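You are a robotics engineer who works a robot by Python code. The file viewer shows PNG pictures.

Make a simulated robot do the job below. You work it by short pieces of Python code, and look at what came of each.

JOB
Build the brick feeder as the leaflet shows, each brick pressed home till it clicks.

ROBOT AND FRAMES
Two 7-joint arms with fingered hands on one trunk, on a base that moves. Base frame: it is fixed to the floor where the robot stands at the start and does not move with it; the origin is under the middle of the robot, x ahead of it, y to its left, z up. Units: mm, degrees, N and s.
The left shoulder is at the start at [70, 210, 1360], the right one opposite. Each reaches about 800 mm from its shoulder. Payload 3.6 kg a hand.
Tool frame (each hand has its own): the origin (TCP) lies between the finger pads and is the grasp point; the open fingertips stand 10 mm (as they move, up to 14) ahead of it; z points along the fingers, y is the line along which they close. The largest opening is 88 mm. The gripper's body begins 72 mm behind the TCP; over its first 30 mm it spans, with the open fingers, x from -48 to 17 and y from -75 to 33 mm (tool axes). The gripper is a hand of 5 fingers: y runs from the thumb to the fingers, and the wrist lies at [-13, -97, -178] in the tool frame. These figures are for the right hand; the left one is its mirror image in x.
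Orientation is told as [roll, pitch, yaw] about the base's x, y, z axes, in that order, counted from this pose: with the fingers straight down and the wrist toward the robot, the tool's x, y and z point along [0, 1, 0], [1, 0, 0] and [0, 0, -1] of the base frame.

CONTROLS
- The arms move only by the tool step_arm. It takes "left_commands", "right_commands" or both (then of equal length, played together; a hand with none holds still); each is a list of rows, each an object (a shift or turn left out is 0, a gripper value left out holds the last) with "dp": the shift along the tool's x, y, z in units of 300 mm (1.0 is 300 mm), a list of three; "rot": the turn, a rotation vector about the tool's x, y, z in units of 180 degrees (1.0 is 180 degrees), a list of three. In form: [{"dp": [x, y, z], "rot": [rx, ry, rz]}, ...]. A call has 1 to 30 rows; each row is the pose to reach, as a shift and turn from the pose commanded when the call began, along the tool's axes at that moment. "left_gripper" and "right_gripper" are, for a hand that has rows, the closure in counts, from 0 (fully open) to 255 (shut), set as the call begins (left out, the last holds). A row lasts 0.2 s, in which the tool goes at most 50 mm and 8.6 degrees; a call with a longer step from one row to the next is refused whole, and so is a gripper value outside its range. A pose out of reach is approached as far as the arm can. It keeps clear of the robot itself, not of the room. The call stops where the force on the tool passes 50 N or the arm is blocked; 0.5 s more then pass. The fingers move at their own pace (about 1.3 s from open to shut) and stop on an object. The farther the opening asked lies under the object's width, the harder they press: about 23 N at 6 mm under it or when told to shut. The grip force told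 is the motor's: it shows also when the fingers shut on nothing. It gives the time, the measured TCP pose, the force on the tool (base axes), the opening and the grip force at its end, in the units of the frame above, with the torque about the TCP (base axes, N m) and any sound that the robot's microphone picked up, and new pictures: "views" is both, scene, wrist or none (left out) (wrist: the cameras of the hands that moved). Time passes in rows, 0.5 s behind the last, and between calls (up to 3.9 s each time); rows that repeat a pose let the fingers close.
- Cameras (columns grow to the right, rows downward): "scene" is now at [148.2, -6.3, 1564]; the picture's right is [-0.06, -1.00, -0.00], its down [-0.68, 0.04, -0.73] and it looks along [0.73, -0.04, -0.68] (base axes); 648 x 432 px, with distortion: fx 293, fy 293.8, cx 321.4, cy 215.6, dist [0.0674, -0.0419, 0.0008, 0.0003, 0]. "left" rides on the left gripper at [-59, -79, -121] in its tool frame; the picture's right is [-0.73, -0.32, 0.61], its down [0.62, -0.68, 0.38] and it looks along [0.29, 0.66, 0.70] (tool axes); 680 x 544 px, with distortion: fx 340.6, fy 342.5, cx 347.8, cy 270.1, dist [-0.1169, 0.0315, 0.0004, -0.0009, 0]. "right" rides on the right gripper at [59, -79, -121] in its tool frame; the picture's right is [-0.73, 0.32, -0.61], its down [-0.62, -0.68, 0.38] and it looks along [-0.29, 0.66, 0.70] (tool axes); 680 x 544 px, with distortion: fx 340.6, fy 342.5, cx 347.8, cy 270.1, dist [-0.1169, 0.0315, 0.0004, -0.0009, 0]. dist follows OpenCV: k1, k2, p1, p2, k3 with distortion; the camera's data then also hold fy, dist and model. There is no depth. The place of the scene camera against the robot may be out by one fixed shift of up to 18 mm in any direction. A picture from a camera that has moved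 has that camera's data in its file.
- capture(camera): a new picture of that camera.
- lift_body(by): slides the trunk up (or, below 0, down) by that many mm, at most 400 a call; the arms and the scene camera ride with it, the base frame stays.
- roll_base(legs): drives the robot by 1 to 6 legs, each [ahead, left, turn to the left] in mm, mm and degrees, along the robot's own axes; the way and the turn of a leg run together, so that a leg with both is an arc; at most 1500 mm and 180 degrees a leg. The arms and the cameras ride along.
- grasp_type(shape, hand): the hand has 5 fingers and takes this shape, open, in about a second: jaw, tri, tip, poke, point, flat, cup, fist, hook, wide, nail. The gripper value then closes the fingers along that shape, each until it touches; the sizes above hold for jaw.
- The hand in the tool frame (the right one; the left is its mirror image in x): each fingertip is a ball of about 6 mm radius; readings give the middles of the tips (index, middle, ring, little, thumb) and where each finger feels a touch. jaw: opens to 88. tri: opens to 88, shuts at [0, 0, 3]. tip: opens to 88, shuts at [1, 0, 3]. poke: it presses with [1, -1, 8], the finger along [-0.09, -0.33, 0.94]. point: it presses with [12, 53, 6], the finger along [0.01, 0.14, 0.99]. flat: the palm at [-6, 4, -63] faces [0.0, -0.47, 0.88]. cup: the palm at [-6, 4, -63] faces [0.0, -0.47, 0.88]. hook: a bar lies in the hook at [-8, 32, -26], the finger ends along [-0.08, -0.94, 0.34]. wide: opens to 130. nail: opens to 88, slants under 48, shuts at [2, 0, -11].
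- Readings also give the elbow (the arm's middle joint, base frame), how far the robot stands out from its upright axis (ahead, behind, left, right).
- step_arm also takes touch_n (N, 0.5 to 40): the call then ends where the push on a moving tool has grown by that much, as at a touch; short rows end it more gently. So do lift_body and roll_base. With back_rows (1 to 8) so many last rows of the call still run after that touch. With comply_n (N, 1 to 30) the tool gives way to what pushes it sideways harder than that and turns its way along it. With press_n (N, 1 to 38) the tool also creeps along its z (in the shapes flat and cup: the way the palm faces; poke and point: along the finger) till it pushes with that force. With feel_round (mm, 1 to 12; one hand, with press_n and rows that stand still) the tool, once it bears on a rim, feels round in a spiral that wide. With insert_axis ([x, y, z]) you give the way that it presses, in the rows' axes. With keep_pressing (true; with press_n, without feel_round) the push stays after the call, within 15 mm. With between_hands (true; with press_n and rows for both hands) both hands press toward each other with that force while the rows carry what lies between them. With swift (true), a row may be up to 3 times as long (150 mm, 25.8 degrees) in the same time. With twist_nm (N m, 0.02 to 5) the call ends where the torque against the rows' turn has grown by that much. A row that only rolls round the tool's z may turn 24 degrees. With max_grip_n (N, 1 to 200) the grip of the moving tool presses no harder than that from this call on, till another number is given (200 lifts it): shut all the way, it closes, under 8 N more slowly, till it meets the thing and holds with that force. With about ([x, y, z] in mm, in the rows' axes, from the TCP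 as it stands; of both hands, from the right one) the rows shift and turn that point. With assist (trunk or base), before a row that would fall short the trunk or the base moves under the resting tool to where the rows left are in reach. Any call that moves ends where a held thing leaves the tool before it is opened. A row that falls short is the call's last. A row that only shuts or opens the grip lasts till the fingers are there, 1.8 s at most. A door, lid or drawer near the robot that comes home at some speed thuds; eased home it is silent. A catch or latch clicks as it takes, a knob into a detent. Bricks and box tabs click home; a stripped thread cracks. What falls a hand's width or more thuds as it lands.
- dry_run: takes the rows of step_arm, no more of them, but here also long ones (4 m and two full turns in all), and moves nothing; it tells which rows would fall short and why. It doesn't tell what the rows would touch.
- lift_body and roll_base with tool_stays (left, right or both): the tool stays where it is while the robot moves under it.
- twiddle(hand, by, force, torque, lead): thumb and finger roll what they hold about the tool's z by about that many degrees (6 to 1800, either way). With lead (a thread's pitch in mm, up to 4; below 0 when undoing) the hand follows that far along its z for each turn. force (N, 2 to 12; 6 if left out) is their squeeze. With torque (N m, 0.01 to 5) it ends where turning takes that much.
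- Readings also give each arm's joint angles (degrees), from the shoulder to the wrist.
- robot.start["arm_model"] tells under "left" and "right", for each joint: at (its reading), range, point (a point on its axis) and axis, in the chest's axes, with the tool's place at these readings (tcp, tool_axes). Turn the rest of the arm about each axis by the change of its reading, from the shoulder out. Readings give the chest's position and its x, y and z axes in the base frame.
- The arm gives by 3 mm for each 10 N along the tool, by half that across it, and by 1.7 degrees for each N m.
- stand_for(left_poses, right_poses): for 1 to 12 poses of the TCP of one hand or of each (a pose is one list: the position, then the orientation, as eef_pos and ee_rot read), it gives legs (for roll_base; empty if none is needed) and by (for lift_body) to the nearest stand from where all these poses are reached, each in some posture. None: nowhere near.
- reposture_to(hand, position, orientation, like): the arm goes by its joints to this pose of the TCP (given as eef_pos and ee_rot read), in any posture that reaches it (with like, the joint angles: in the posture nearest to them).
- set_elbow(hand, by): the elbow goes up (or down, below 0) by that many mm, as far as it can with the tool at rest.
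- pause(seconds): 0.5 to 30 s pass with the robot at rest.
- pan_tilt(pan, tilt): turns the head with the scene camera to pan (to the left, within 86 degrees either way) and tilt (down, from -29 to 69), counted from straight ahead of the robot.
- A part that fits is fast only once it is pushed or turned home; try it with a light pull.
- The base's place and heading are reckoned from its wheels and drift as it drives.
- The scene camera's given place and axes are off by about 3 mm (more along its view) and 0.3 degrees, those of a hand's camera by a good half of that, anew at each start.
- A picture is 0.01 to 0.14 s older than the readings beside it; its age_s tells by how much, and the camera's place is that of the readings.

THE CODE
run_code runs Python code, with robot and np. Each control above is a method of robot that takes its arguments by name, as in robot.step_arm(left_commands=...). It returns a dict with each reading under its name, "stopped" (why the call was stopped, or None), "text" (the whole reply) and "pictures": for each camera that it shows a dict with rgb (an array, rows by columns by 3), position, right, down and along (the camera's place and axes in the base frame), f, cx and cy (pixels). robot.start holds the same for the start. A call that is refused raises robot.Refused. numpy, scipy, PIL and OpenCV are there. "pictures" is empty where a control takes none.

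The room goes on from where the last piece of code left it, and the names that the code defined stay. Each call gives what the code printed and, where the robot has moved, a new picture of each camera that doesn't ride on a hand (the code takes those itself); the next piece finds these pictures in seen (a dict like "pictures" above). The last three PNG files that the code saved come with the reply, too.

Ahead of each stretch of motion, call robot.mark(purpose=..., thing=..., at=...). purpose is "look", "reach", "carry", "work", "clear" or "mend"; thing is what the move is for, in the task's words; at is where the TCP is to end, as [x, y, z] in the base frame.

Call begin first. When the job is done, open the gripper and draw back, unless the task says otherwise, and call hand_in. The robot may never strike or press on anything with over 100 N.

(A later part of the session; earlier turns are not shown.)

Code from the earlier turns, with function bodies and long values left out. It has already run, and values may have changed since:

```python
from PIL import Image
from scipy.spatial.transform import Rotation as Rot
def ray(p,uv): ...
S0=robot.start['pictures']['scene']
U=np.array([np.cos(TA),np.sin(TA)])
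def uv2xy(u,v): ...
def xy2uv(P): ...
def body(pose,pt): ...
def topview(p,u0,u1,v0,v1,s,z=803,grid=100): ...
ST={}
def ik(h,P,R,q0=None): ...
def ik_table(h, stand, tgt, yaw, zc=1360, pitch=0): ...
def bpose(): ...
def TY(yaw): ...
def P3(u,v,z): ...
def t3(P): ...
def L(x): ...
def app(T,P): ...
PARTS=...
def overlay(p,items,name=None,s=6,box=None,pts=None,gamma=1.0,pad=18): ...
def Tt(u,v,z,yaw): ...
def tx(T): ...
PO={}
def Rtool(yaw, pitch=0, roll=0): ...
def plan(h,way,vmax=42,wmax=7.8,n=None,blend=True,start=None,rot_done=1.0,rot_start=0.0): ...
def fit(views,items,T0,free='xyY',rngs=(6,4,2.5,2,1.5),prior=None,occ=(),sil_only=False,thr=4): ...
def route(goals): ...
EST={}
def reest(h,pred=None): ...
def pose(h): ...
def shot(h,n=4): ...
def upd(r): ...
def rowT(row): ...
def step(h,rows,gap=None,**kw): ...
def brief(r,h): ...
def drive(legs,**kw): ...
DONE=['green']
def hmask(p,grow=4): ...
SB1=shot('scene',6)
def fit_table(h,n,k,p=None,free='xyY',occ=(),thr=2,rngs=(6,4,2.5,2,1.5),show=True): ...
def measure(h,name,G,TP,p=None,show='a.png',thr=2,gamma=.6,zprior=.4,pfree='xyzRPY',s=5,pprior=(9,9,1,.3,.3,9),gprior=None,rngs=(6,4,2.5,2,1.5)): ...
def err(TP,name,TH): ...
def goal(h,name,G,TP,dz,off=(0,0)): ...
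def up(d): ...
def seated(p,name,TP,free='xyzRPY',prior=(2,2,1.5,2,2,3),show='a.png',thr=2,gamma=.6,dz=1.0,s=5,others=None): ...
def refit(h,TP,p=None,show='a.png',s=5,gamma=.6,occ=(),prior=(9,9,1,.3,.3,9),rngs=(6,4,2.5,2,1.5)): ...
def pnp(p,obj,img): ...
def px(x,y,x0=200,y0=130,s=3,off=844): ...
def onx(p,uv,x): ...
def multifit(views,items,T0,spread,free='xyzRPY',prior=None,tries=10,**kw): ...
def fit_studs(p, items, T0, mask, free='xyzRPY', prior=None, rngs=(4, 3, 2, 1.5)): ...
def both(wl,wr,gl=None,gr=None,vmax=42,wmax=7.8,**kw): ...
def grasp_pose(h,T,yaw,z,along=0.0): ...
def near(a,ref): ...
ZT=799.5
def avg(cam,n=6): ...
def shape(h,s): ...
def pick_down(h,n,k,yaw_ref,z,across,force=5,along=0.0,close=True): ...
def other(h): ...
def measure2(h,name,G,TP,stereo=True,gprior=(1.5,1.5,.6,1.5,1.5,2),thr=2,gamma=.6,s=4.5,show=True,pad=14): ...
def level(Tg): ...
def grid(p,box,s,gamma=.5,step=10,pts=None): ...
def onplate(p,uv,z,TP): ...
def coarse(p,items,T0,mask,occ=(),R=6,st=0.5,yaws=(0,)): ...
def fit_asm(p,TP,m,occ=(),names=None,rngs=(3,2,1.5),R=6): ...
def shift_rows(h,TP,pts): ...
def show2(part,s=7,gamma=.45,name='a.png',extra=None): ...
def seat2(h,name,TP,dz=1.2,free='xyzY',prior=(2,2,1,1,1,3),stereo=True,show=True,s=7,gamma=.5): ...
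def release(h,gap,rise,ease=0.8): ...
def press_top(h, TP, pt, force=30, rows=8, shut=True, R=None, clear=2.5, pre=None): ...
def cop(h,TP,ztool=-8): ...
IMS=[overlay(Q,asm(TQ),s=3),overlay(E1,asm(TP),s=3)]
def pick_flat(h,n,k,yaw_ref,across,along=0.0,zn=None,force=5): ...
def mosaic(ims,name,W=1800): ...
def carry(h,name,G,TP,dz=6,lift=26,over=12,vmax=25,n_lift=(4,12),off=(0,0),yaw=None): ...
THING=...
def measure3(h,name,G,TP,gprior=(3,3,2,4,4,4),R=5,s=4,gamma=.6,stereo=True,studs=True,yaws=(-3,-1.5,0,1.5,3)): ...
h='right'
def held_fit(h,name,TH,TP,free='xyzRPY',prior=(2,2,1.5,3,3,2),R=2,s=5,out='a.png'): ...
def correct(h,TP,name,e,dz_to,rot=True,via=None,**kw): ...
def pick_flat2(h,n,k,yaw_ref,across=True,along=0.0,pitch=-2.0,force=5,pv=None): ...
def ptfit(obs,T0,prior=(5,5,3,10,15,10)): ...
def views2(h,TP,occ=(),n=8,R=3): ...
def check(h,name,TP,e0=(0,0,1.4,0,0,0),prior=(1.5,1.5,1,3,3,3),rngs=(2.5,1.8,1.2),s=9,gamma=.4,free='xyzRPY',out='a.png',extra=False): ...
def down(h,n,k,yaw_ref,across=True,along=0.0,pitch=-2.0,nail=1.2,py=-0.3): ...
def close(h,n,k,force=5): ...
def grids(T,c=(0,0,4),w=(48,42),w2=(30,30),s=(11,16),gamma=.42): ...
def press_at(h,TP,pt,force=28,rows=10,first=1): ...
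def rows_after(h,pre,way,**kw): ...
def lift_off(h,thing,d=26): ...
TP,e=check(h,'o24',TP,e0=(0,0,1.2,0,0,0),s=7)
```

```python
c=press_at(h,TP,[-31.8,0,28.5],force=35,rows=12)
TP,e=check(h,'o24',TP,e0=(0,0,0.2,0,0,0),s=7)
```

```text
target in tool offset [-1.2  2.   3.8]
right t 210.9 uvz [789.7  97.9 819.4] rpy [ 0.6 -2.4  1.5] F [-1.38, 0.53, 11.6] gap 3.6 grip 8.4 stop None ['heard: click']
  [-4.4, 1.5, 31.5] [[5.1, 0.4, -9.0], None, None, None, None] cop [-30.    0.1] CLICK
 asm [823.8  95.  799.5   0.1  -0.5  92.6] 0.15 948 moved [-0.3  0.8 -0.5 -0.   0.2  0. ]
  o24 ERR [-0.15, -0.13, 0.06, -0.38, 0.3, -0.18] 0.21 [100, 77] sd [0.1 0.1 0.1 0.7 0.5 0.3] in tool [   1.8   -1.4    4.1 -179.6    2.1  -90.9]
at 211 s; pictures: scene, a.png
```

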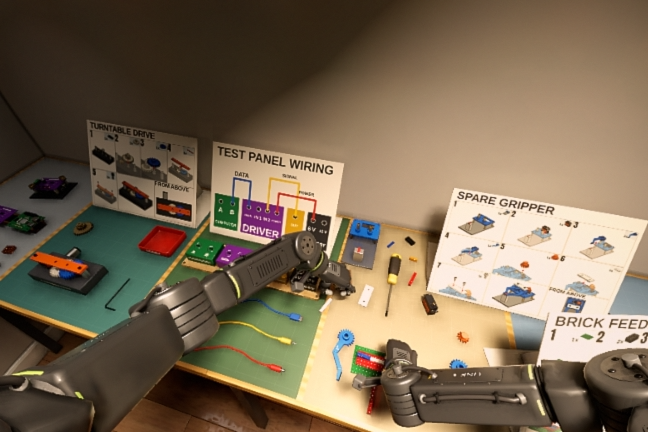

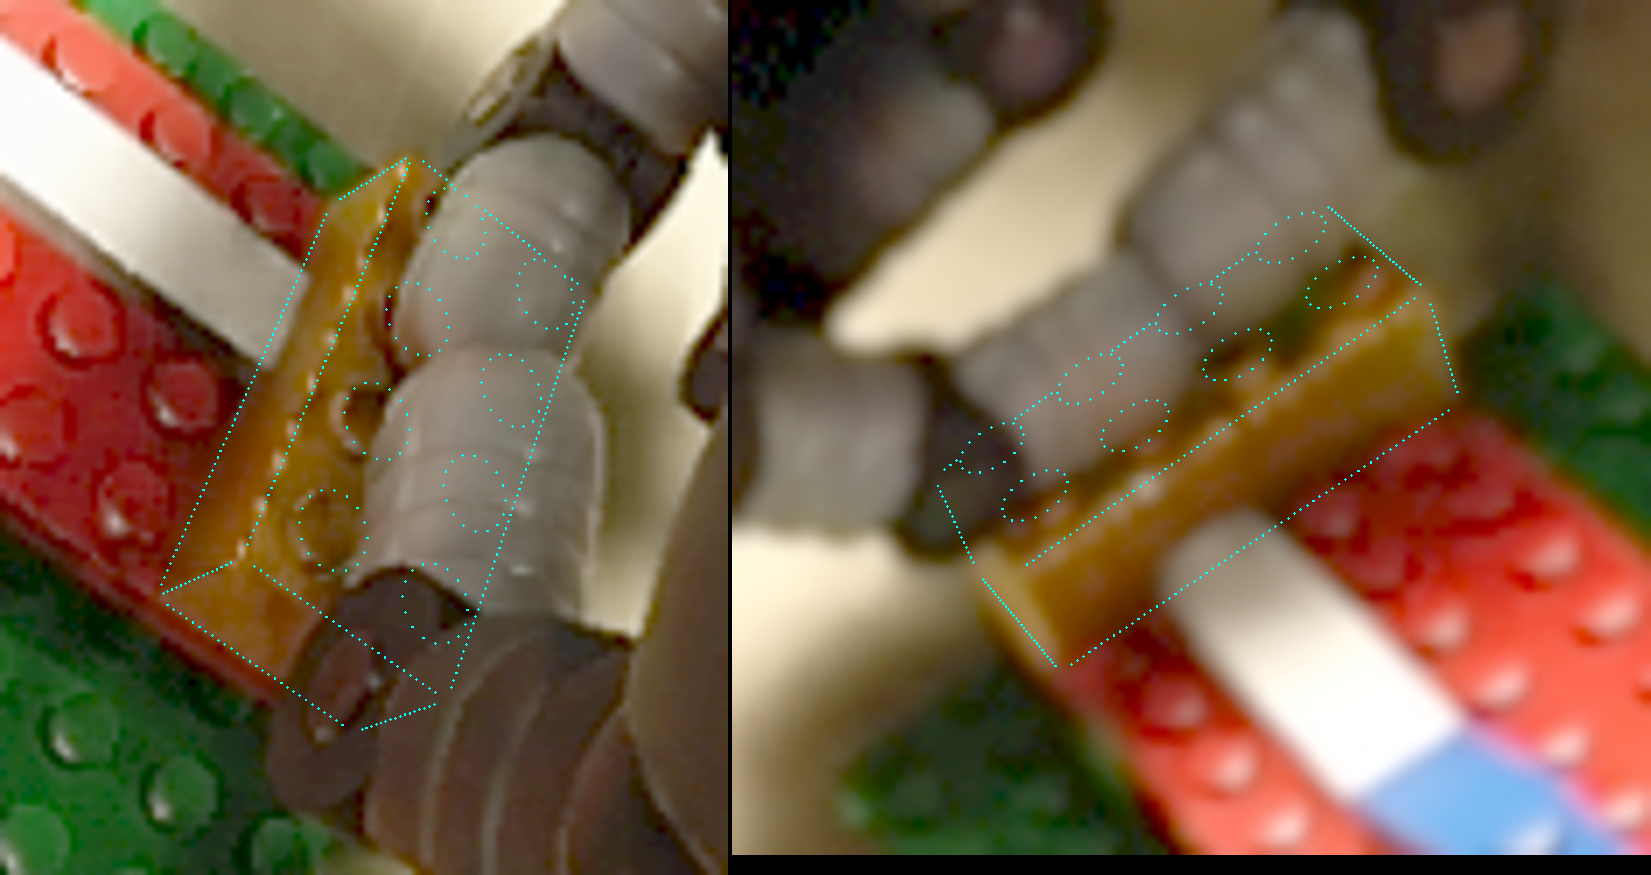

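```python
DONE.append('o24')
grid(S0,(100,90,400,340),5,gamma=.7,step=20).save('a.png')
grid(SB1,(340,150,648,432),5,gamma=.7,step=20).save('b.png')
mosaic([topview(S0,-40,400,60,620,1.8,z=803,grid=50),topview(SB1,-40,400,60,620,1.8,z=803,grid=50)],'c.png')
```

```text
at 211 s; pictures: a.png, b.png, c.png
```

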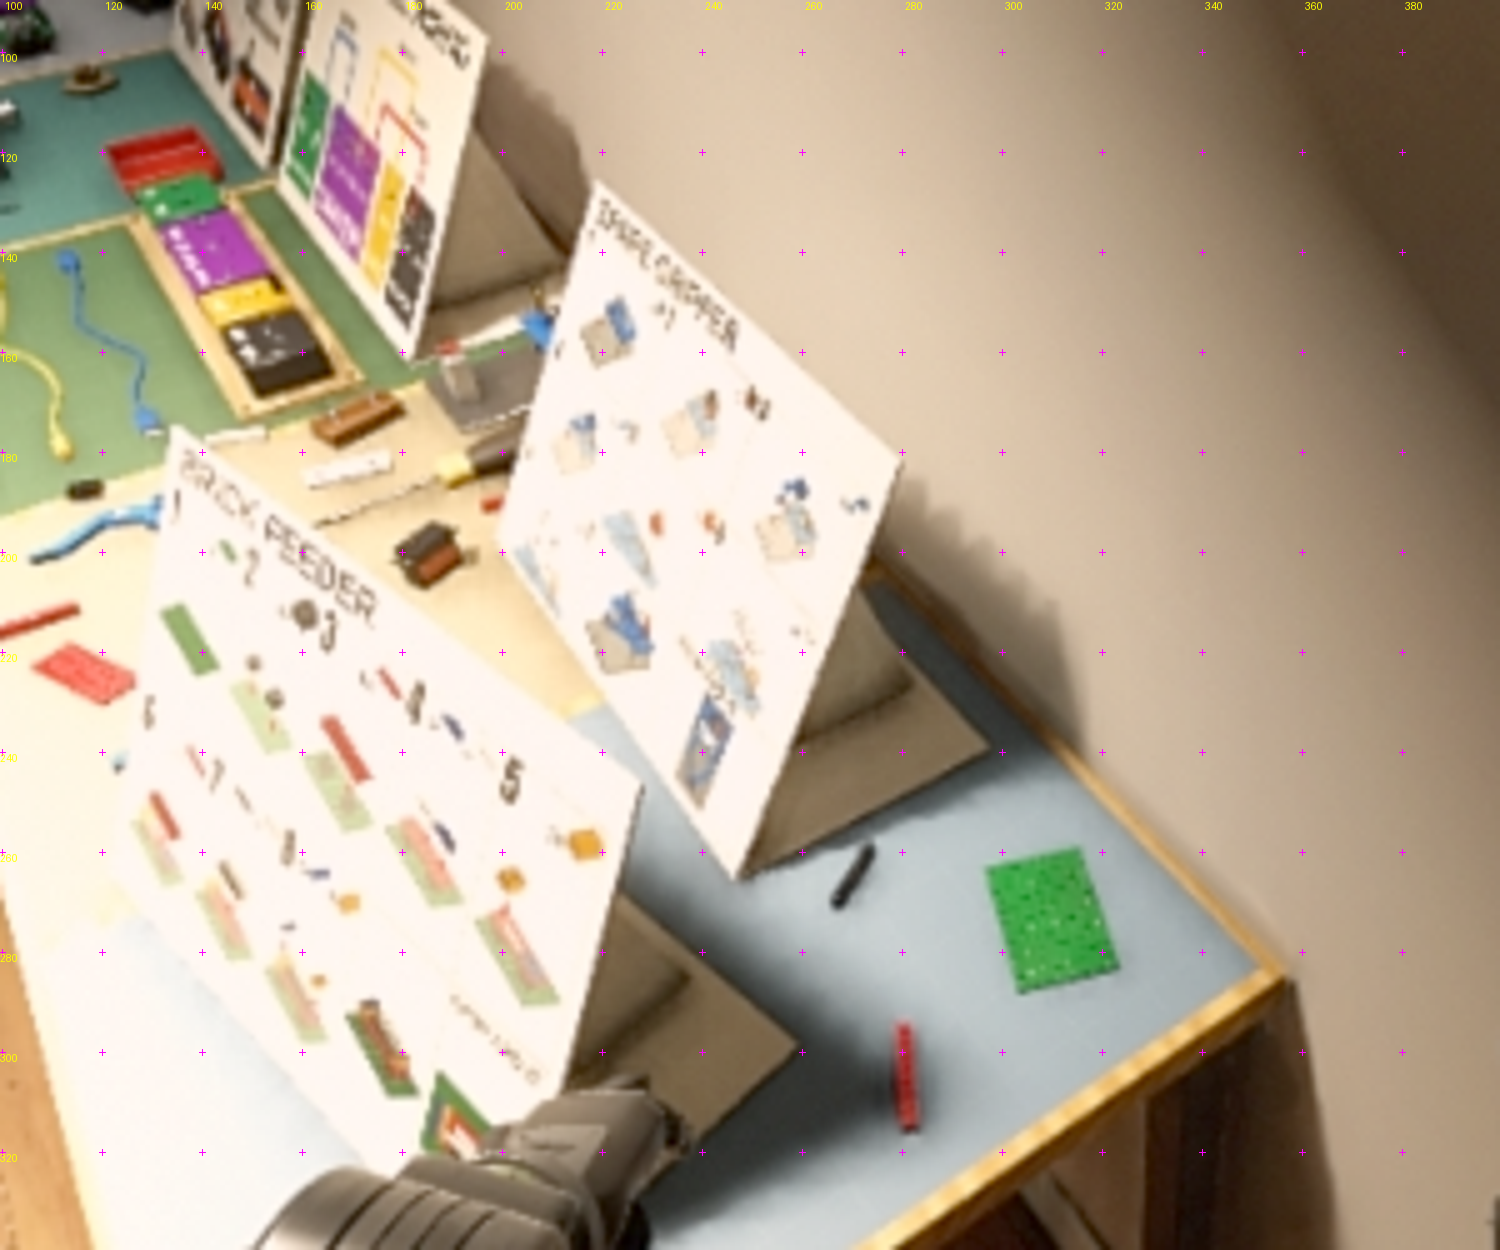

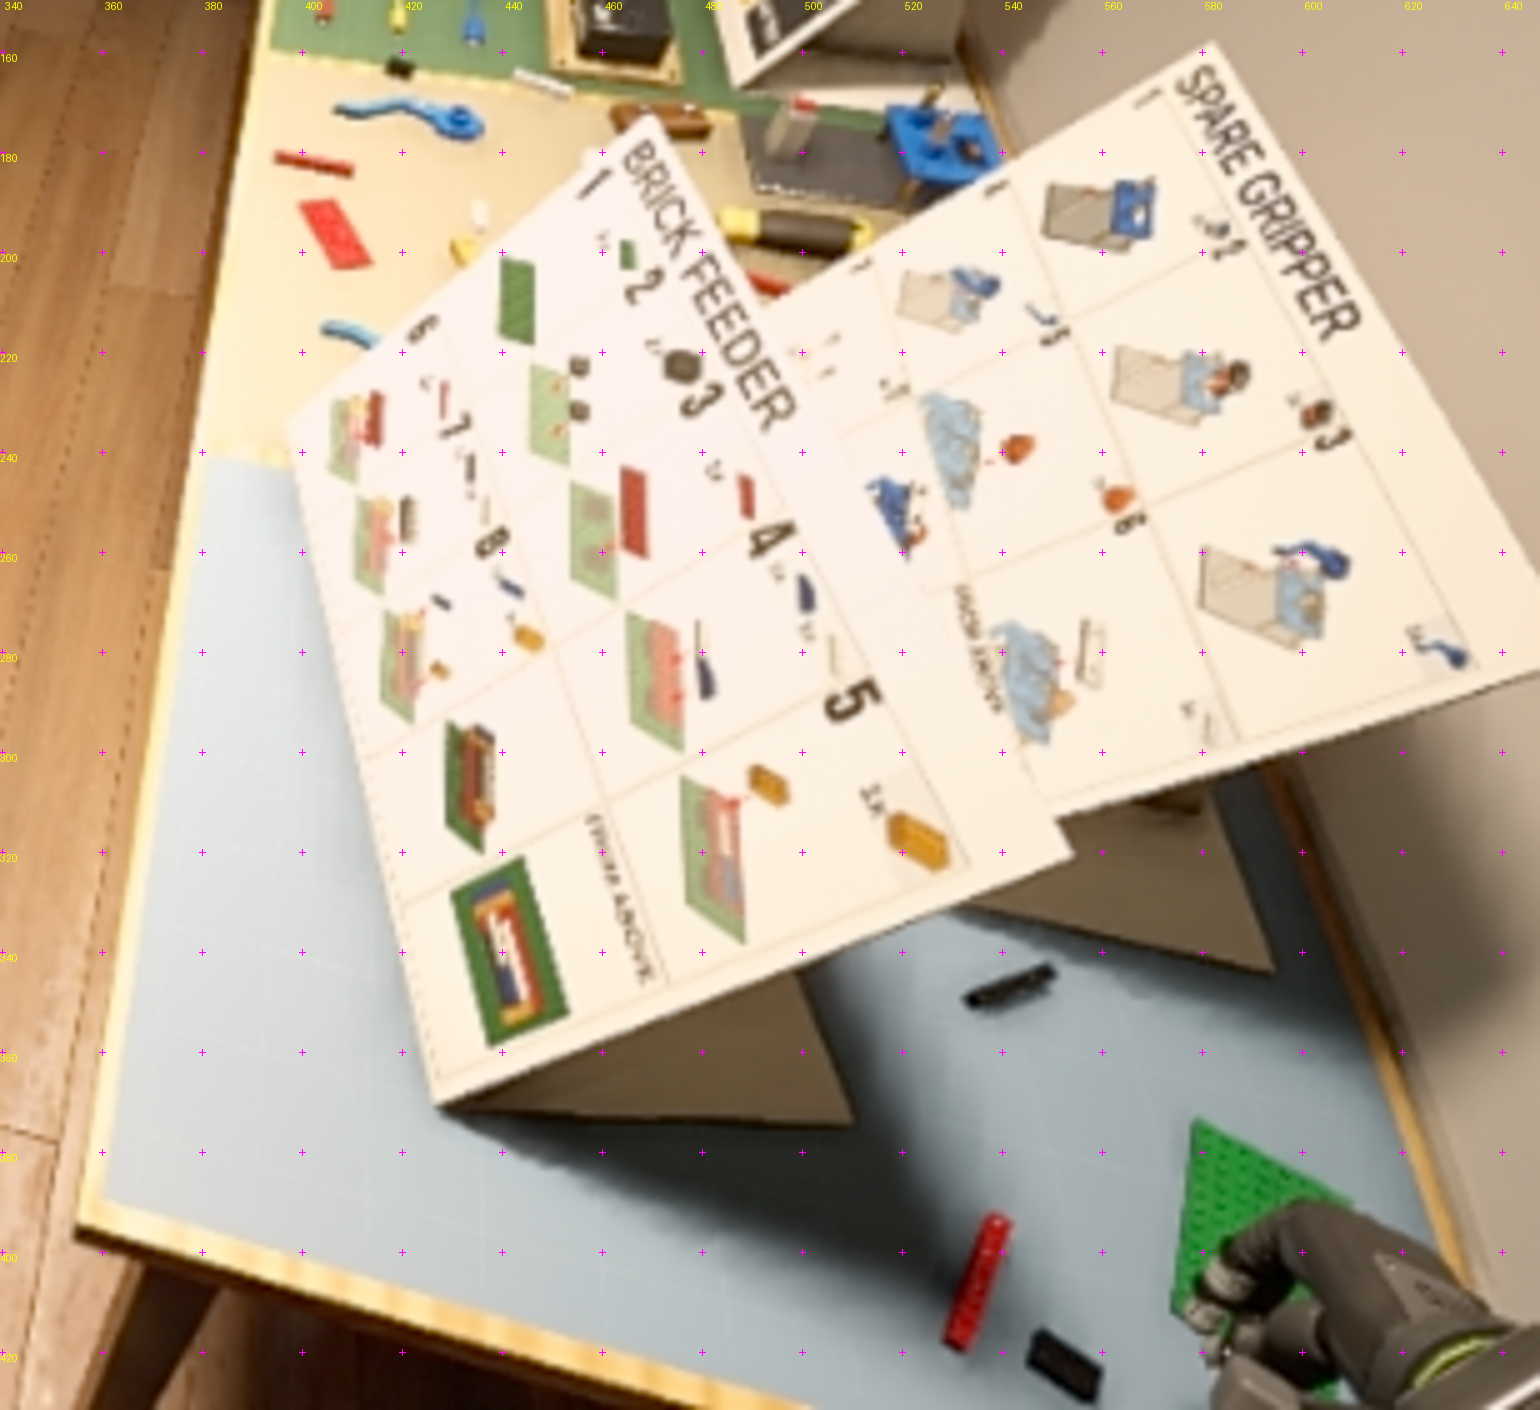

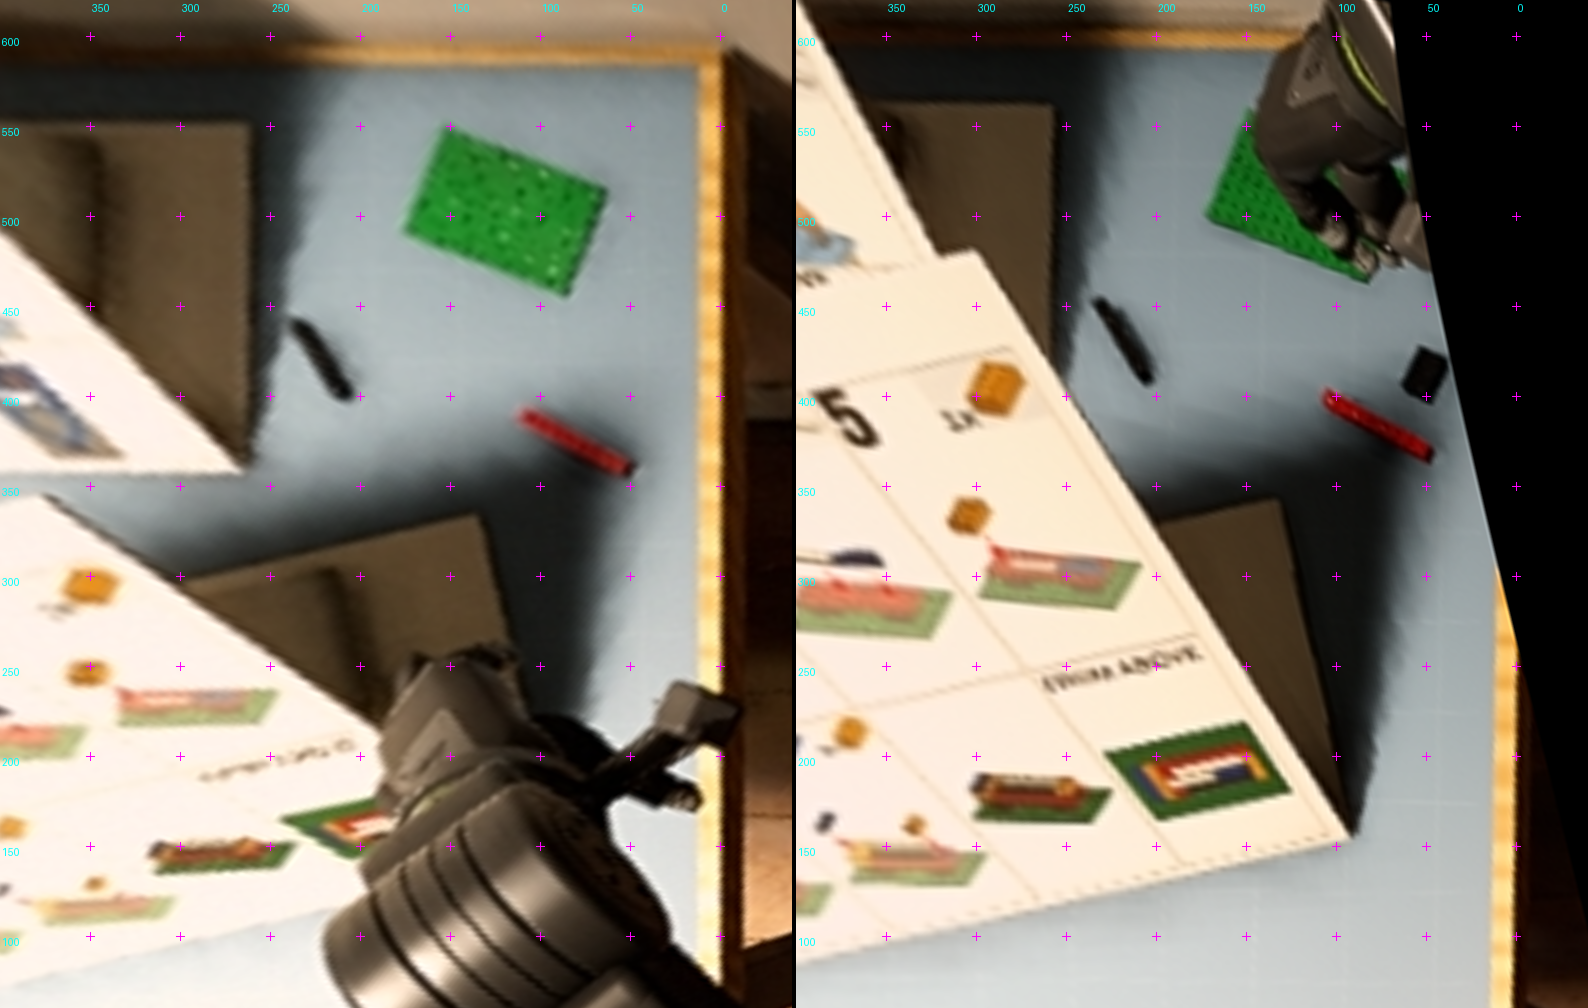

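```python
def tri2(pairs):
    A=np.zeros((3,3));b=np.zeros(3)
    for s,uv in pairs:
        d=ray(s,uv)[0]; d=d/np.linalg.norm(d); M=np.eye(3)-np.outer(d,d); A+=M; b+=M@np.array(s['position'])
    return t3(np.linalg.solve(A,b))
print('BF top right',tri2([(S0,(228.6,247.4)),(SB1,(554.8,321))]),'top left',tri2([(S0,(134.5,174.8)),(SB1,(470,172.3))]))
print('SG top left',tri2([(S0,(219,125.5)),(SB1,(582.5,157.7))]))
def onzz(s,uv,z):
    d=ray(s,uv)[0]; o=np.array(s['position']); return t3(o+d*(z-o[2])/d[2])
for z in (1070,1100,1120): print(z,onzz(S0,(280.6,182),z),onzz(S0,(219,125.5),z),onzz(S0,(228.6,247.4),z))
for stand in [(-345,-10,90),(-345,30,90),(-345,70,90)]:
    print(stand)
    for hh,n,t,y in [('right','k16 ends',(217.5,421.6,797),31.6),('right','k16 side',(217.5,421.6,797),121.6),('right','r18b',(78.5,376,797),152),('right','set',(40,70,797),95),('left','take',(40,70,797),5),('left','take',(40,70,797),95)]:
        q,e,el,wr=ik_table(hh,stand,t,y); print('  ',hh,n,y,q,e,el.round(),wr.round())
```

```text
BF top right [ 114.1  293.5 1079.9] top left [ 499.3  198.  1091.1]
SG top left [ 634.2  495.5 1093.9]
1070 [ 257.7  510.1 1070. ] [ 681.8  509.8 1070. ] [ 120.1  294.1 1070. ]
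1100 [ 221.2  491.3 1100. ] [ 619.5  491.  1100. ] [  91.9  288.4 1100. ]
1120 [ 196.8  478.8 1120. ] [ 578.   478.4 1120. ] [  73.1  284.6 1120. ]
(-345, -10, 90)
   right k16 ends 31.6 [ 39.  20. -34.  22.  -1. -41.  80.] 0.0 [ -74.  292. 1148.] [156. 346. 975.]
   right k16 side 121.6 [ 41.  28. -24.  11.  93. -43. -91.] 31.1 [ -74.  335. 1172.] [118. 463. 992.]
   right r18b 152 [ 16.  41. -26.  49.  97. -57. -98.] 0.0 [-188.  392. 1137.] [ 44. 467. 975.]
   right set 95 [ -0.  19. -46.  92. -16. -52.  53.] 0.0 [-259.  282. 1064.] [-55.  91. 975.]
   left take 5 [ 26.   7. -65.  64.  56. -43. -48.] 0.0 [-130. -233. 1090.] [ 44. -28. 975.]
   left take 95 [  7.  -7. -55.  68. -34. -62.  72.] 0.0 [-221. -160. 1063.] [-58.  66. 975.]
(-345, 30, 90)
   right k16 ends 31.6 [ 34.  19. -32.  34.  -5. -49.  83.] 0.0 [ -91.  328. 1131.] [156. 346. 975.]
   right k16 side 121.6 [ 42.  26. -29.  11.  95. -41. -89.] 16.3 [ -69.  360. 1167.] [129. 473. 984.]
   right r18b 152 [ 12.  41. -27.  58.  93. -53. -90.] 0.0 [-201.  431. 1131.] [ 44. 467. 975.]
   right set 95 [  1.  14. -48.  89. -20. -54.  54.] 0.0 [-251.  292. 1058.] [-55.  91. 975.]
   left take 5 [ 24.  13. -62.  70.  58. -45. -51.] 0.0 [-140. -225. 1088.] [ 44. -28. 975.]
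   left take 95 [  3.  -2. -49.  76. -33. -60.  66.] 0.0 [-243. -146. 1056.] [-58.  66. 975.]
(-345, 70, 90)
   right k16 ends 31.6 [ 32.  17. -31.  39.  -9. -54.  85.] 0.0 [ -97.  353. 1121.] [156. 346. 975.]
   right k16 side 121.6 [ 42.  22. -22.  11.  85. -40. -86.] 3.2 [ -64.  383. 1163.] [139. 481. 977.]
   right r18b 152 [ 11.  40. -29.  65.  88. -49. -82.] 0.0 [-207.  466. 1125.] [ 44. 467. 975.]
   right set 95 [  4.   9. -51.  84. -23. -56.  57.] 0.0 [-239.  304. 1055.] [-55.  91. 975.]
   left take 5 [ 22.  18. -60.  73.  61. -46. -55.] 0.0 [-150. -214. 1089.] [ 44. -28. 975.]
   left take 95 [ -1.   2. -44.  82. -32. -58.  61.] 0.0 [-261. -130. 1053.] [-58.  66. 975.]
at 211 s; pictures: none, as the robot has not moved
```

```python
lift_off('right',THING['o24'],28)
b=bpose(); hd=b[2]+56.3
cR=np.array([*body(b,(345,-225)),925.]); cL=np.array([*body(b,(395,170)),940.])
robot.mark(purpose="reach",thing="second red 1x8 brick and black 1x6 brick",at=L(P3(217,421,800)))
pr_,Rr=pose('right'); pl_,Rl=pose('left')
wr=[(pr_+[0,0,35],Rr),(cR,Rtool(hd-10))]; wl=[(pl_+[0,0,45],Rl),(cL,Rtool(hd-78))]
r=both(wl,wr,gl=18,gr=56,vmax=40)
for k in ('left','right'): print(k,t3(ST[k+'_elbow']),ST[k+'_joint angles'],ST[k+'_fingertips'])
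print(ST['stands out'])
legs=route([(560,-450,0),(30,-450,0),(-345,25,90)]); print(legs)
```

```text
right t 212.0 uvz [788.9  97.3 836.2] rpy [ 0.2 -2.   1.4] F [0.3, -0.5, -0.3] gap 4.3 grip 0.1 stop None []
left t 214.2 uvz [1015.6   65.4  939.6] rpy [ -0.   0. -75.] F [-0.1, 0.5, -1.1] gap 18.3 grip 0.1 stop None []
right t 214.2 uvz [619.5  33.7 924.3] rpy [ 0.1  0.  -7. ] F [1.0, 0.9, -0.3] gap 55.8 grip 0.0 stop None []
left [1280.4 -183.9 1180.8] [23.3, 52.9, -50.9, 106.3, 76.9, -52.6, -45.6] [[-2.4, 14.4, -11.4], [7.2, -3.4, -39.4], [21.4, -6.9, -46.8], [29.8, -7.5, -51.2], [-3.4, -15.9, -10.9]]
right [ 380.6  -79.  1267.1] [65.0, 59.3, -125.0, 128.0, -0.8, -70.2, 115.6] [[-0.2, 34.4, -6.3], [-7.1, -2.7, -39.4], [-21.4, -5.9, -46.0], [-31.3, -6.3, -51.6], [-0.3, -33.9, -6.3]]
[457.0, 267.0, 519.0, 534.0]
[ 771.9 -347.1] 2 corner 834 Lh [982.2 134.6] Rh [559.2  72.2] Rel [ 284.8 -266.6]
[ 718.5 -372. ] 2 corner 796 Lh [923.8 111.8] Rh [501.5  45.1] Rel [ 230.6 -296.6]
[ 665.4 -397.4] 1 corner 761 Lh [865.6  88.5] Rh [444.   17.3] Rel [ 176.8 -327.2]
[ 612.6 -423.4] 1 corner 729 Lh [807.7  64.5] Rh [386.9 -11. ] Rel [ 123.2 -358.3]
[ 560. -450.] 0 corner 702 Lh [750.  40.] Rh [330. -40.] Rel [  70. -390.]
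[ 454. -450.] 0 corner 622 Lh [644.  40.] Rh [224. -40.] Rel [ -36. -390.]
[ 348. -450.] 0 corner 550 Lh [538.  40.] Rh [118. -40.] Rel [-142. -390.]
[ 242. -450.] 0 corner 491 Lh [432.  40.] Rh [ 12. -40.] Rel [-248. -390.]
[ 136. -450.] 0 corner 450 Lh [326.  40.] Rh [-94. -40.] Rel [-354. -390.]
[  30. -450.] 0 corner 431 Lh [220.  40.] Rh [-200.  -40.] Rel [-460. -390.]
[ -98.9 -413.7] 18 corner 407 Lh [233.2  -6.4] Rh [-190.9   47.3] Rel [-546.4 -205.3]
[-210.3 -339.4] 36 corner 385 Lh [231.5 -54.7] Rh [-155.3  127.4] Rel [-571.4   -2.9]
[-293.2 -234.4] 54 corner 367 Lh [ 214.9 -100.1] Rh [-96.7 192.7] Rel [-532.7  197.3]
[-339.7 -108.8] 72 corner 356 Lh [ 185.1 -138.1] Rh [-20.8 236.7] Rel [-434.   375.8]
[-345.   25.] 90 corner 353 Lh [ 145. -165.] Rh [ 65. 255.] Rel [-285.  515.]
[[-134.20095292068768, -262.0847511740412, -3.0], [2.842170943040401e-14, -529.9999999999999, 0.0], [78.53981633974486, -667.5884388878311, 90.0]]
at 214 s; pictures: scene
```

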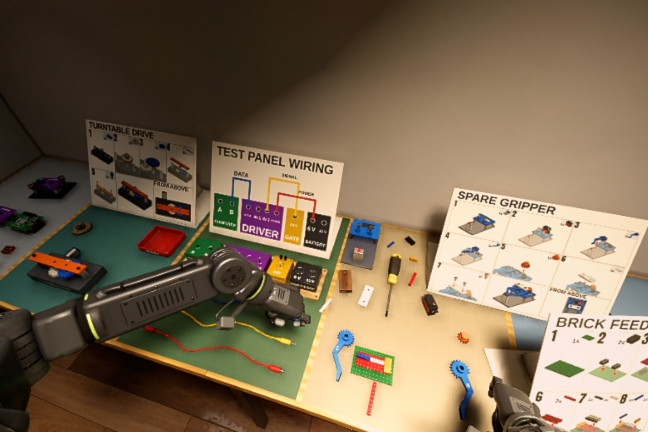

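```python
r=upd(robot.set_elbow(hand='right',by=-190)); reest('right',EST['right'])
print(r['stopped'],t3(ST['right_elbow']),ST['right_joint angles'],ST['stands out'],t3(pose('right')[0]))
if r['stopped'] is None:
    r=drive(legs)
    print(t3(ST['right_elbow']),t3(pose('left')[0]))
    r=upd(robot.pan_tilt(pan=-25,tilt=52))
    SD=shot('scene',6)
    topview(SD,-60,400,-60,620,1.8,z=803,grid=50).save('a.png')
```

```text
None [ 475.5 -323.  1097.9] [-23.6, 29.1, -14.1, 127.9, -3.8, -66.9, 41.7] [457.0, 267.0, 519.0, 423.0] [619.2  33.5 923.3]
base [-348.1   21.3] 87.8 None
right t 225.2 uvz [-11.3 261.6 921.6] rpy [ 0.2  0.2 78. ] F [-0.4, 1.3, -0.6] gap 55.8 grip 0.0 stop None ['cut short: leg 3']
[-373.7  373.9 1097.9] [  55.  -130.3  939. ]
at 227 s; pictures: scene, a.png
```

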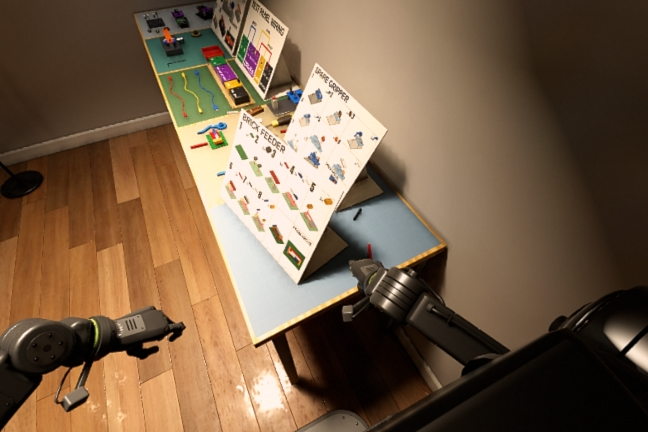

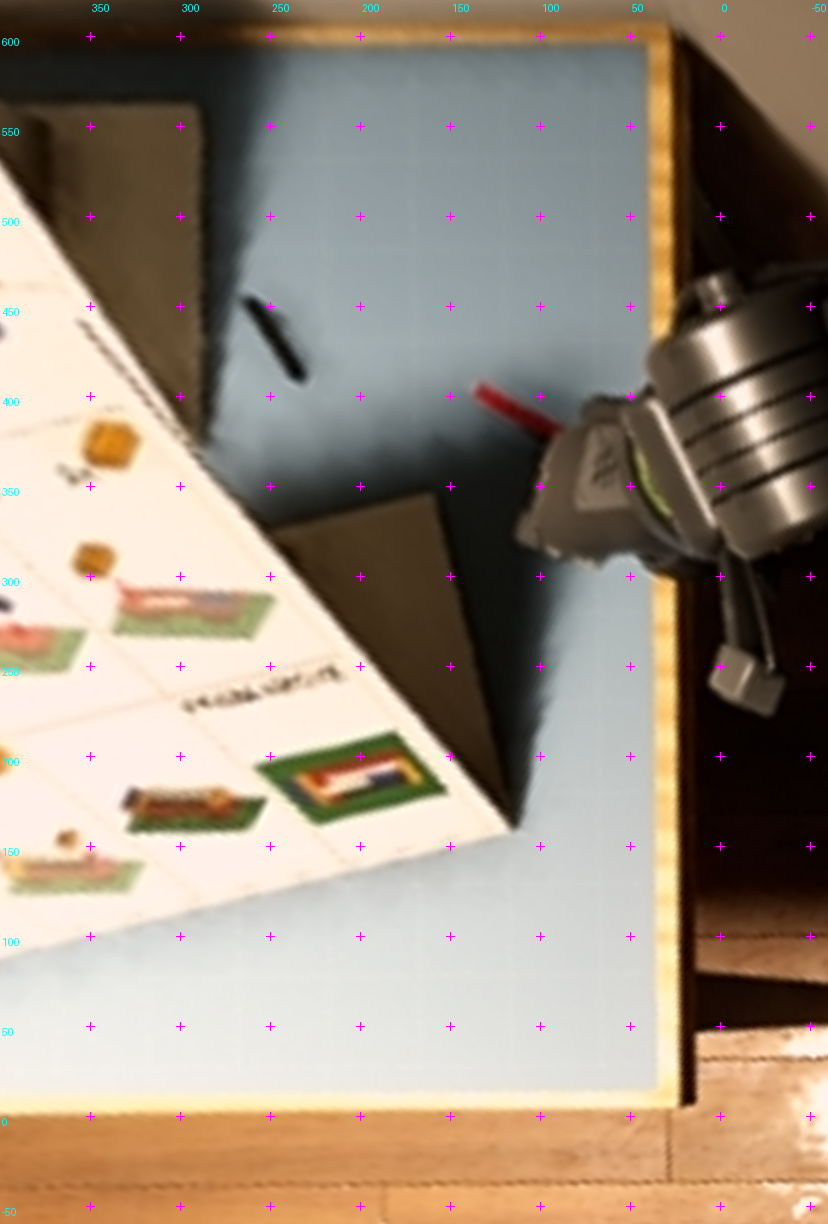

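```python
print(ST.get('cut short'), ST['stands out'])
grid(SD,(200,90,460,432),4,gamma=.6,step=20).save('a.png')
for n,k,du,dv in (('k16','b16',29,10),('r18b','r18',28,11)):
    x=tx(PO[n]); PO[n]=Tt(x[0]+du,x[1]+dv,ZT,x[5])
overlay(SD,[(PARTS['b16'],PO['k16']),(PARTS['r18'],PO['r18b'])],'b.png',s=12,gamma=.7)
pr=shot('right',4); Image.fromarray(pr['rgb']).resize((1020,816)).save('c.png')
print('leg foot',onzz(SD,(295,385),0),'base front',onzz(SD,(340,410),250),onzz(SD,(340,410),150))
```

```text
leg 3 [456.0, 267.0, 519.0, 423.0]
leg foot [35.5 58.7  0. ] base front [-152.8  173.9  250. ] [-147.4  182.7  150. ]
at 227 s; pictures: a.png, b.png, c.png
```

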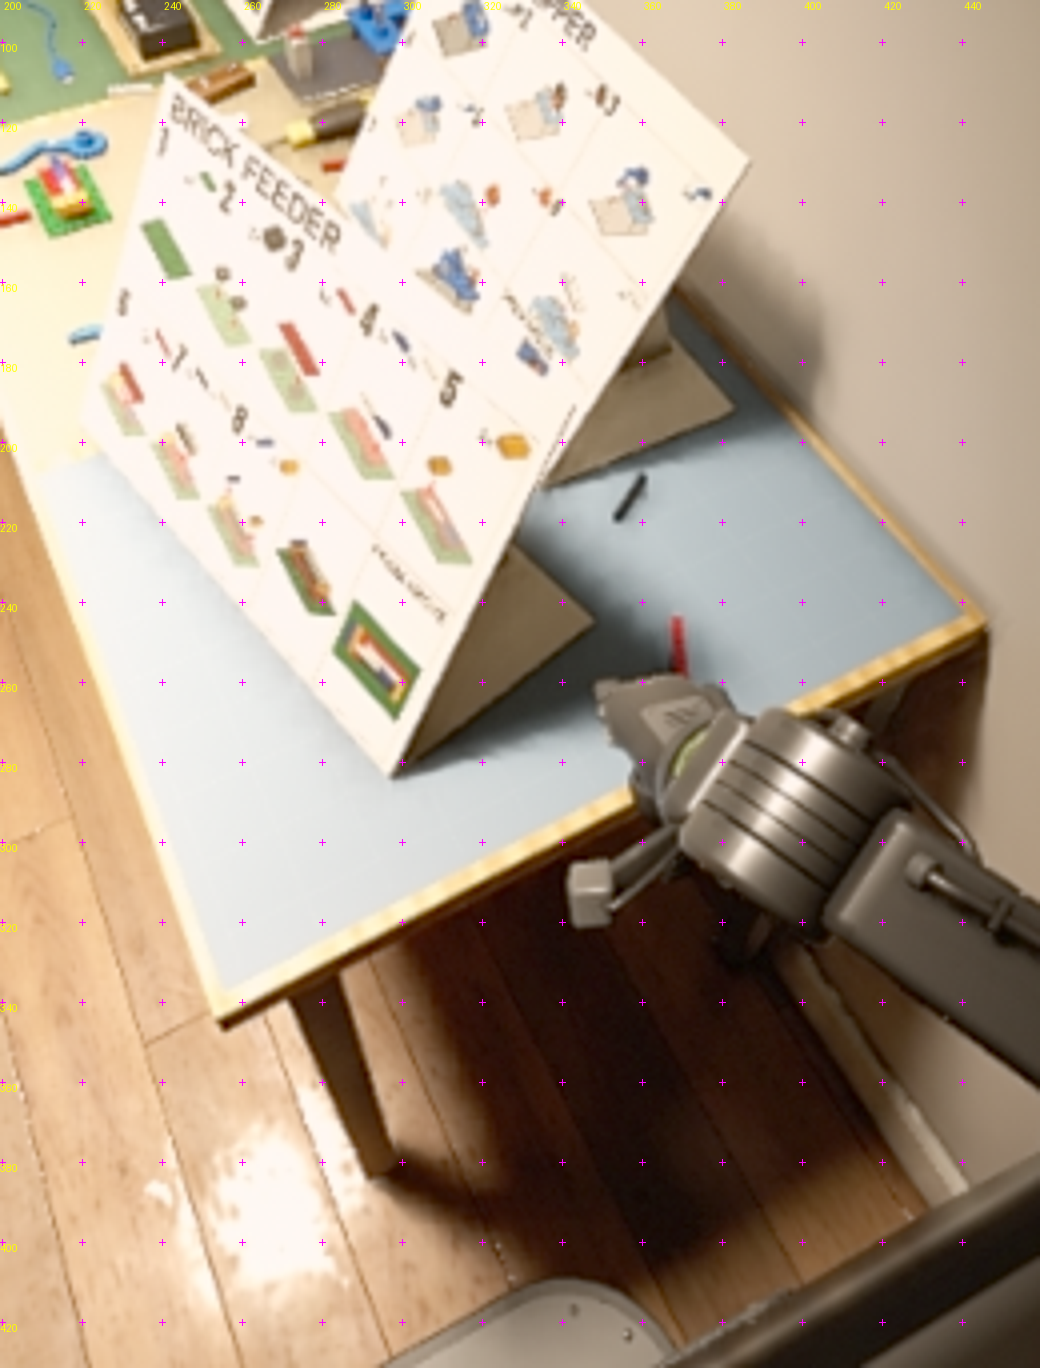

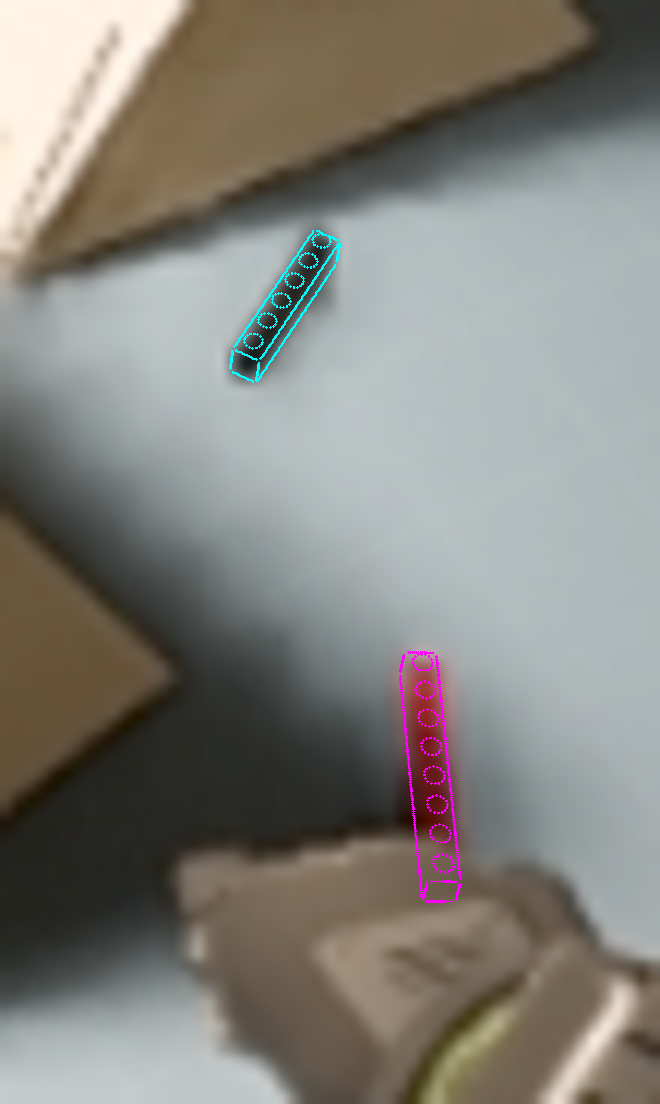

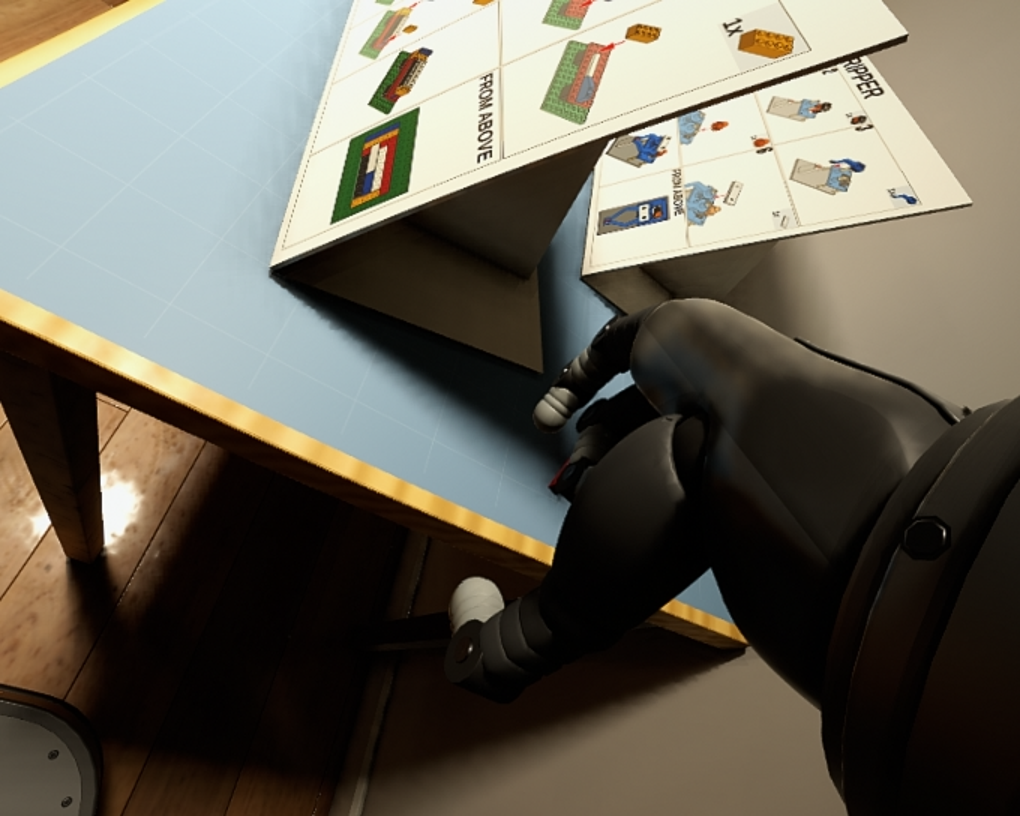

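```python
print('SG top right',tri2([(pr,(648,136.7)),(SD,(387.5,130))]),'BF bottom',onzz(pr,(181,180),800),onzz(SD,(297.5,283.5),800),'SG bottom',onzz(pr,(389,184),800))
for z in (1070,1080,1090): print('BF top',onzz(pr,(604,26.7),z))
LEAF={'BF':[np.array(a,float) for a in ((114,160,800),(545,55,800),(141,303,1082))],'SG':[np.array(a,float) for a in ((288,368,800),(730,362,800),(280,512,1085))]}
def leafd(P):
    out={}
    for k,(o,a,b) in LEAF.items():
        e1,e2=a-o,b-o; s=np.clip((P-o)@e1/(e1@e1),0,1); t=np.clip((P-o)@e2/(e2@e2),0,1)
        out[k]=np.linalg.norm(P-o-s[:,None]*e1-t[:,None]*e2,axis=1)
    return out
HP=[((0,35,-10),7),((0,48,-20),8),((5,50,-45),10),((5,45,-75),15),((-38,35,-70),12),((-35,0,-52),10),((0,-35,-10),7),((0,-52,-22),9),((0,-48,-60),12),((-13,0,-90),35),((-13,-45,-125),42),((59,-79,-121),22),((30,-85,-140),12),((-13,-97,-178),55)]
def clear(h,c,R,stand,zc=1360,q0=None):
    sg=np.array([1 if h=='right' else -1,1,1]); P=np.array([t3(c+R@(np.array(a)*sg)) for a,_ in HP]); rad=np.array([b for _,b in HP],float)
    a=np.radians(TY(stand[2])); Rb=Rot.from_euler('z',a).as_matrix(); o=np.array([*uv2xy(*stand[:2]),zc])
    q,e,pts=ik(h,Rb.T@(c-o),Rb.T@R,q0); el=t3(o+Rb@pts[3]); wr=P[-1]
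    F=np.array([wr+(el-wr)*t for t in np.linspace(0,1,12)]); P=np.r_[P,F]; rad=np.r_[rad,np.full(12,45.)]
    d=leafd(P); return {k:(round((v-rad).min()),int((v-rad).argmin())) for k,v in d.items()},round(612-(P[:,1]+rad).max()),q.round(),round(e,1),el.round()
x=tx(PO['k16'])
for stand in [(-348,21,88),(-305,50,88)]:
  for roll in (0,-15,-22,15):
    R=Rtool(x[5],-2,roll); c=P3(x[0],x[1],797)
    print(stand,roll,'wrist',t3(c+R@[-13,-97,-178]).round(),clear('right',c,R,stand))
```

```text
SG top right [ 295.5  524.7 1061.5] BF bottom [116.7 159.3 800. ] [116.9 161.6 800. ] SG bottom [293.6 369.3 800. ]
BF top [ 251.5  358.3 1070. ]
BF top [ 374.1  422.  1080. ]
BF top [ 496.8  485.8 1090. ]
(-348, 21, 88) 0 wrist [181. 351. 972.] ({'BF': (13, 17), 'SG': (21, 9)}, 121, array([ 47.,  14., -55.,  11.,   8., -37.,  88.]), np.float64(18.8), array([ -56.,  292., 1166.]))
(-348, 21, 88) -15 wrist [221. 326. 969.] ({'BF': (-17, 18), 'SG': (-2, 9)}, 131, array([ 49.,  12., -64.,  11.,  13., -50.,  82.]), np.float64(43.4), array([ -48.,  280., 1172.]))
(-348, 21, 88) -22 wrist [239. 315. 963.] ({'BF': (-28, 18), 'SG': (-12, 9)}, 136, array([ 50.,  11., -69.,  11.,  16., -55.,  80.]), np.float64(56.7), array([ -46.,  274., 1173.]))
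(-348, 21, 88) 15 wrist [143. 375. 962.] ({'BF': (49, 17), 'SG': (44, 9)}, 112, array([ 42.,  14., -24.,  11., -17., -22.,  91.]), np.float64(2.5), array([ -68.,  305., 1157.]))
(-305, 50, 88) 0 wrist [181. 351. 972.] ({'BF': (32, 17), 'SG': (21, 9)}, 121, array([ 31.,  17., -30.,  38., -12., -52.,  85.]), np.float64(0.0), array([ -70.,  345., 1120.]))
(-305, 50, 88) -15 wrist [221. 326. 969.] ({'BF': (-15, 18), 'SG': (-2, 9)}, 131, array([ 47.,   9., -63.,  11.,  10., -53.,  85.]), np.float64(10.1), array([ -10.,  295., 1162.]))
(-305, 50, 88) -22 wrist [239. 315. 963.] ({'BF': (-27, 19), 'SG': (-12, 9)}, 136, array([ 48.,   8., -62.,  11.,   9., -58.,  82.]), np.float64(24.2), array([  -8.,  290., 1164.]))
(-305, 50, 88) 15 wrist [143. 375. 962.] ({'BF': (64, 13), 'SG': (44, 9)}, 112, array([ 21.,  20., -20.,  50., -13., -41.,  88.]), np.float64(0.0), array([-115.,  360., 1098.]))
at 227 s; pictures: none, as the robot has not moved
```

```python
h='right'
def chk_path(h,rows,stand,every=2):
    T0=EST[h]; q=np.array(ST[h+'_joint angles'],float)
    for i,w in enumerate(rows):
        if i%every and i!=len(rows)-1: continue
        T=T0@rowT(w); o=clear(h,T[:3,3],T[:3,:3],stand,q0=q); q=o[2]; print(i,t3(T[:3,3]).round(),o[0],o[1],o[3],o[4])
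def stand_now():
    b=bpose(); return (*xy2uv(b[:2]),b[2]+56.3)
robot.mark(purpose="reach",thing=THING['k16'],at=L(P3(246,432,797)))
drive([[43,-28,0]])
T=PO['k16']; R=Rtool(tx(T)[5],-1.5,17); c=app(T,[0,0,23])-R@np.array([1.0,0,-7])
way=[(P3(65,425,860),Rtool(58,-1,10)),(c+[0,0,8]-np.r_[U,0]*40,R),(c,R)]
rows=plan(h,way,vmax=38); chk_path(h,rows,stand_now())
print(robot.dry_run(right_commands=rows)['text'])
```

```text
base [-307.7   51.2] 88.3 None
right t 228.5 uvz [ 30.7 289.9 923.1] rpy [ 0.1  0.1 78. ] F [-0.3, -0.3, 0.0] gap 55.8 grip 0.0 stop None []
0 [ 34. 304. 917.] {'BF': (59, 3), 'SG': (224, 1)} 137 0.0 [-323.  430. 1113.]
2 [ 49. 360. 890.] {'BF': (114, 3), 'SG': (187, 2)} 81 0.0 [-297.  486. 1154.]
4 [ 80. 413. 861.] {'BF': (105, 11), 'SG': (156, 2)} 78 0.0 [-277.  489. 1153.]
6 [143. 428. 840.] {'BF': (74, 11), 'SG': (111, 3)} 110 0.0 [-239.  435. 1105.]
8 [210. 431. 823.] {'BF': (61, 13), 'SG': (70, 3)} 111 0.0 [-174.  374. 1082.]
10 [248. 431. 816.] {'BF': (59, 13), 'SG': (42, 9)} 110 0.0 [-129.  362. 1093.]
every row is in reach
right fingertips at the last pose, as now bent (base frame): [[799.0, 115.0, 821.0], [757.0, 115.0, 851.0], [748.0, 103.0, 853.0], [743.0, 93.0, 855.0], [737.0, 143.0, 820.0]]
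at 228 s; pictures: scene
```

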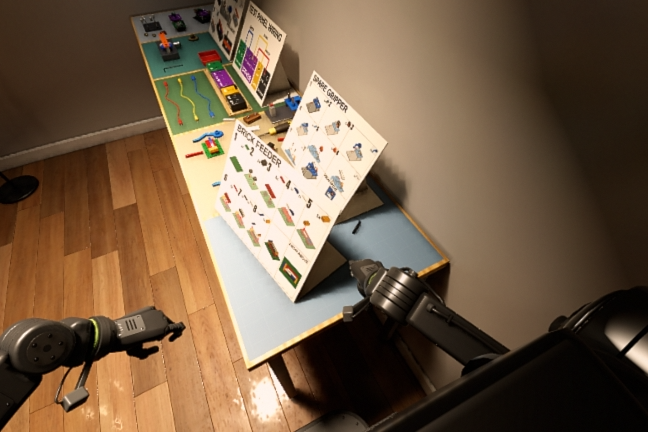

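```python
way=[(P3(82,402,866),Rtool(58,-1,10)),(c+[0,0,8]-np.r_[U,0]*40,R),(c,R)]
rows=plan(h,way,vmax=34)
r=step(h,rows,gap=55)
print(t3(ST['right_elbow']),ST['right_joint angles'],ST[h+'_fingertips'])
p=shot(h,6); T0=coarse(p,[(PARTS['b16'],np.eye(4))],PO['k16'],hmask(p),R=9,yaws=(-3,0,3)); PO['k16']=T0
ok,p,T=fit_table(h,'k16','b16',p=p)
T=fit([(p,hmask(p))],PARTS['b16'],PO['k16'],free='xyzY',thr=2,rngs=(2.5,2,1.5),prior=(3,3,1.5,1,1,3)); print(tx(T),fit.med)
mosaic(IMS+[Image.fromarray(p['rgb'])],'a.png'); IMS.clear()
```

```text
right t 231.1 uvz [247.7 431.  814.8] rpy [17.  -1.4 31.7] F [-0.1, -0.2, 0.0] gap 55.8 grip 0.1 stop None []
[-130.   333.2 1082. ] [17.3, 12.4, -0.6, 57.1, -16.7, -41.1, 71.8] [[-0.3, 32.8, -6.7], [-7.1, -2.7, -39.4], [-21.4, -5.9, -46.0], [-31.3, -6.3, -51.6], [-0.3, -33.9, -6.3]]
k16 [249.2 434.3 799.5   0.    0.   36.1] 0.57 127 [0.2] in tool [ -4.9   3.3  14.6 163.1  -2.6  86.2] BAD
[250.  435.5 800.4   0.    0.   35.9] 0.76
at 231 s; pictures: scene, a.png
```

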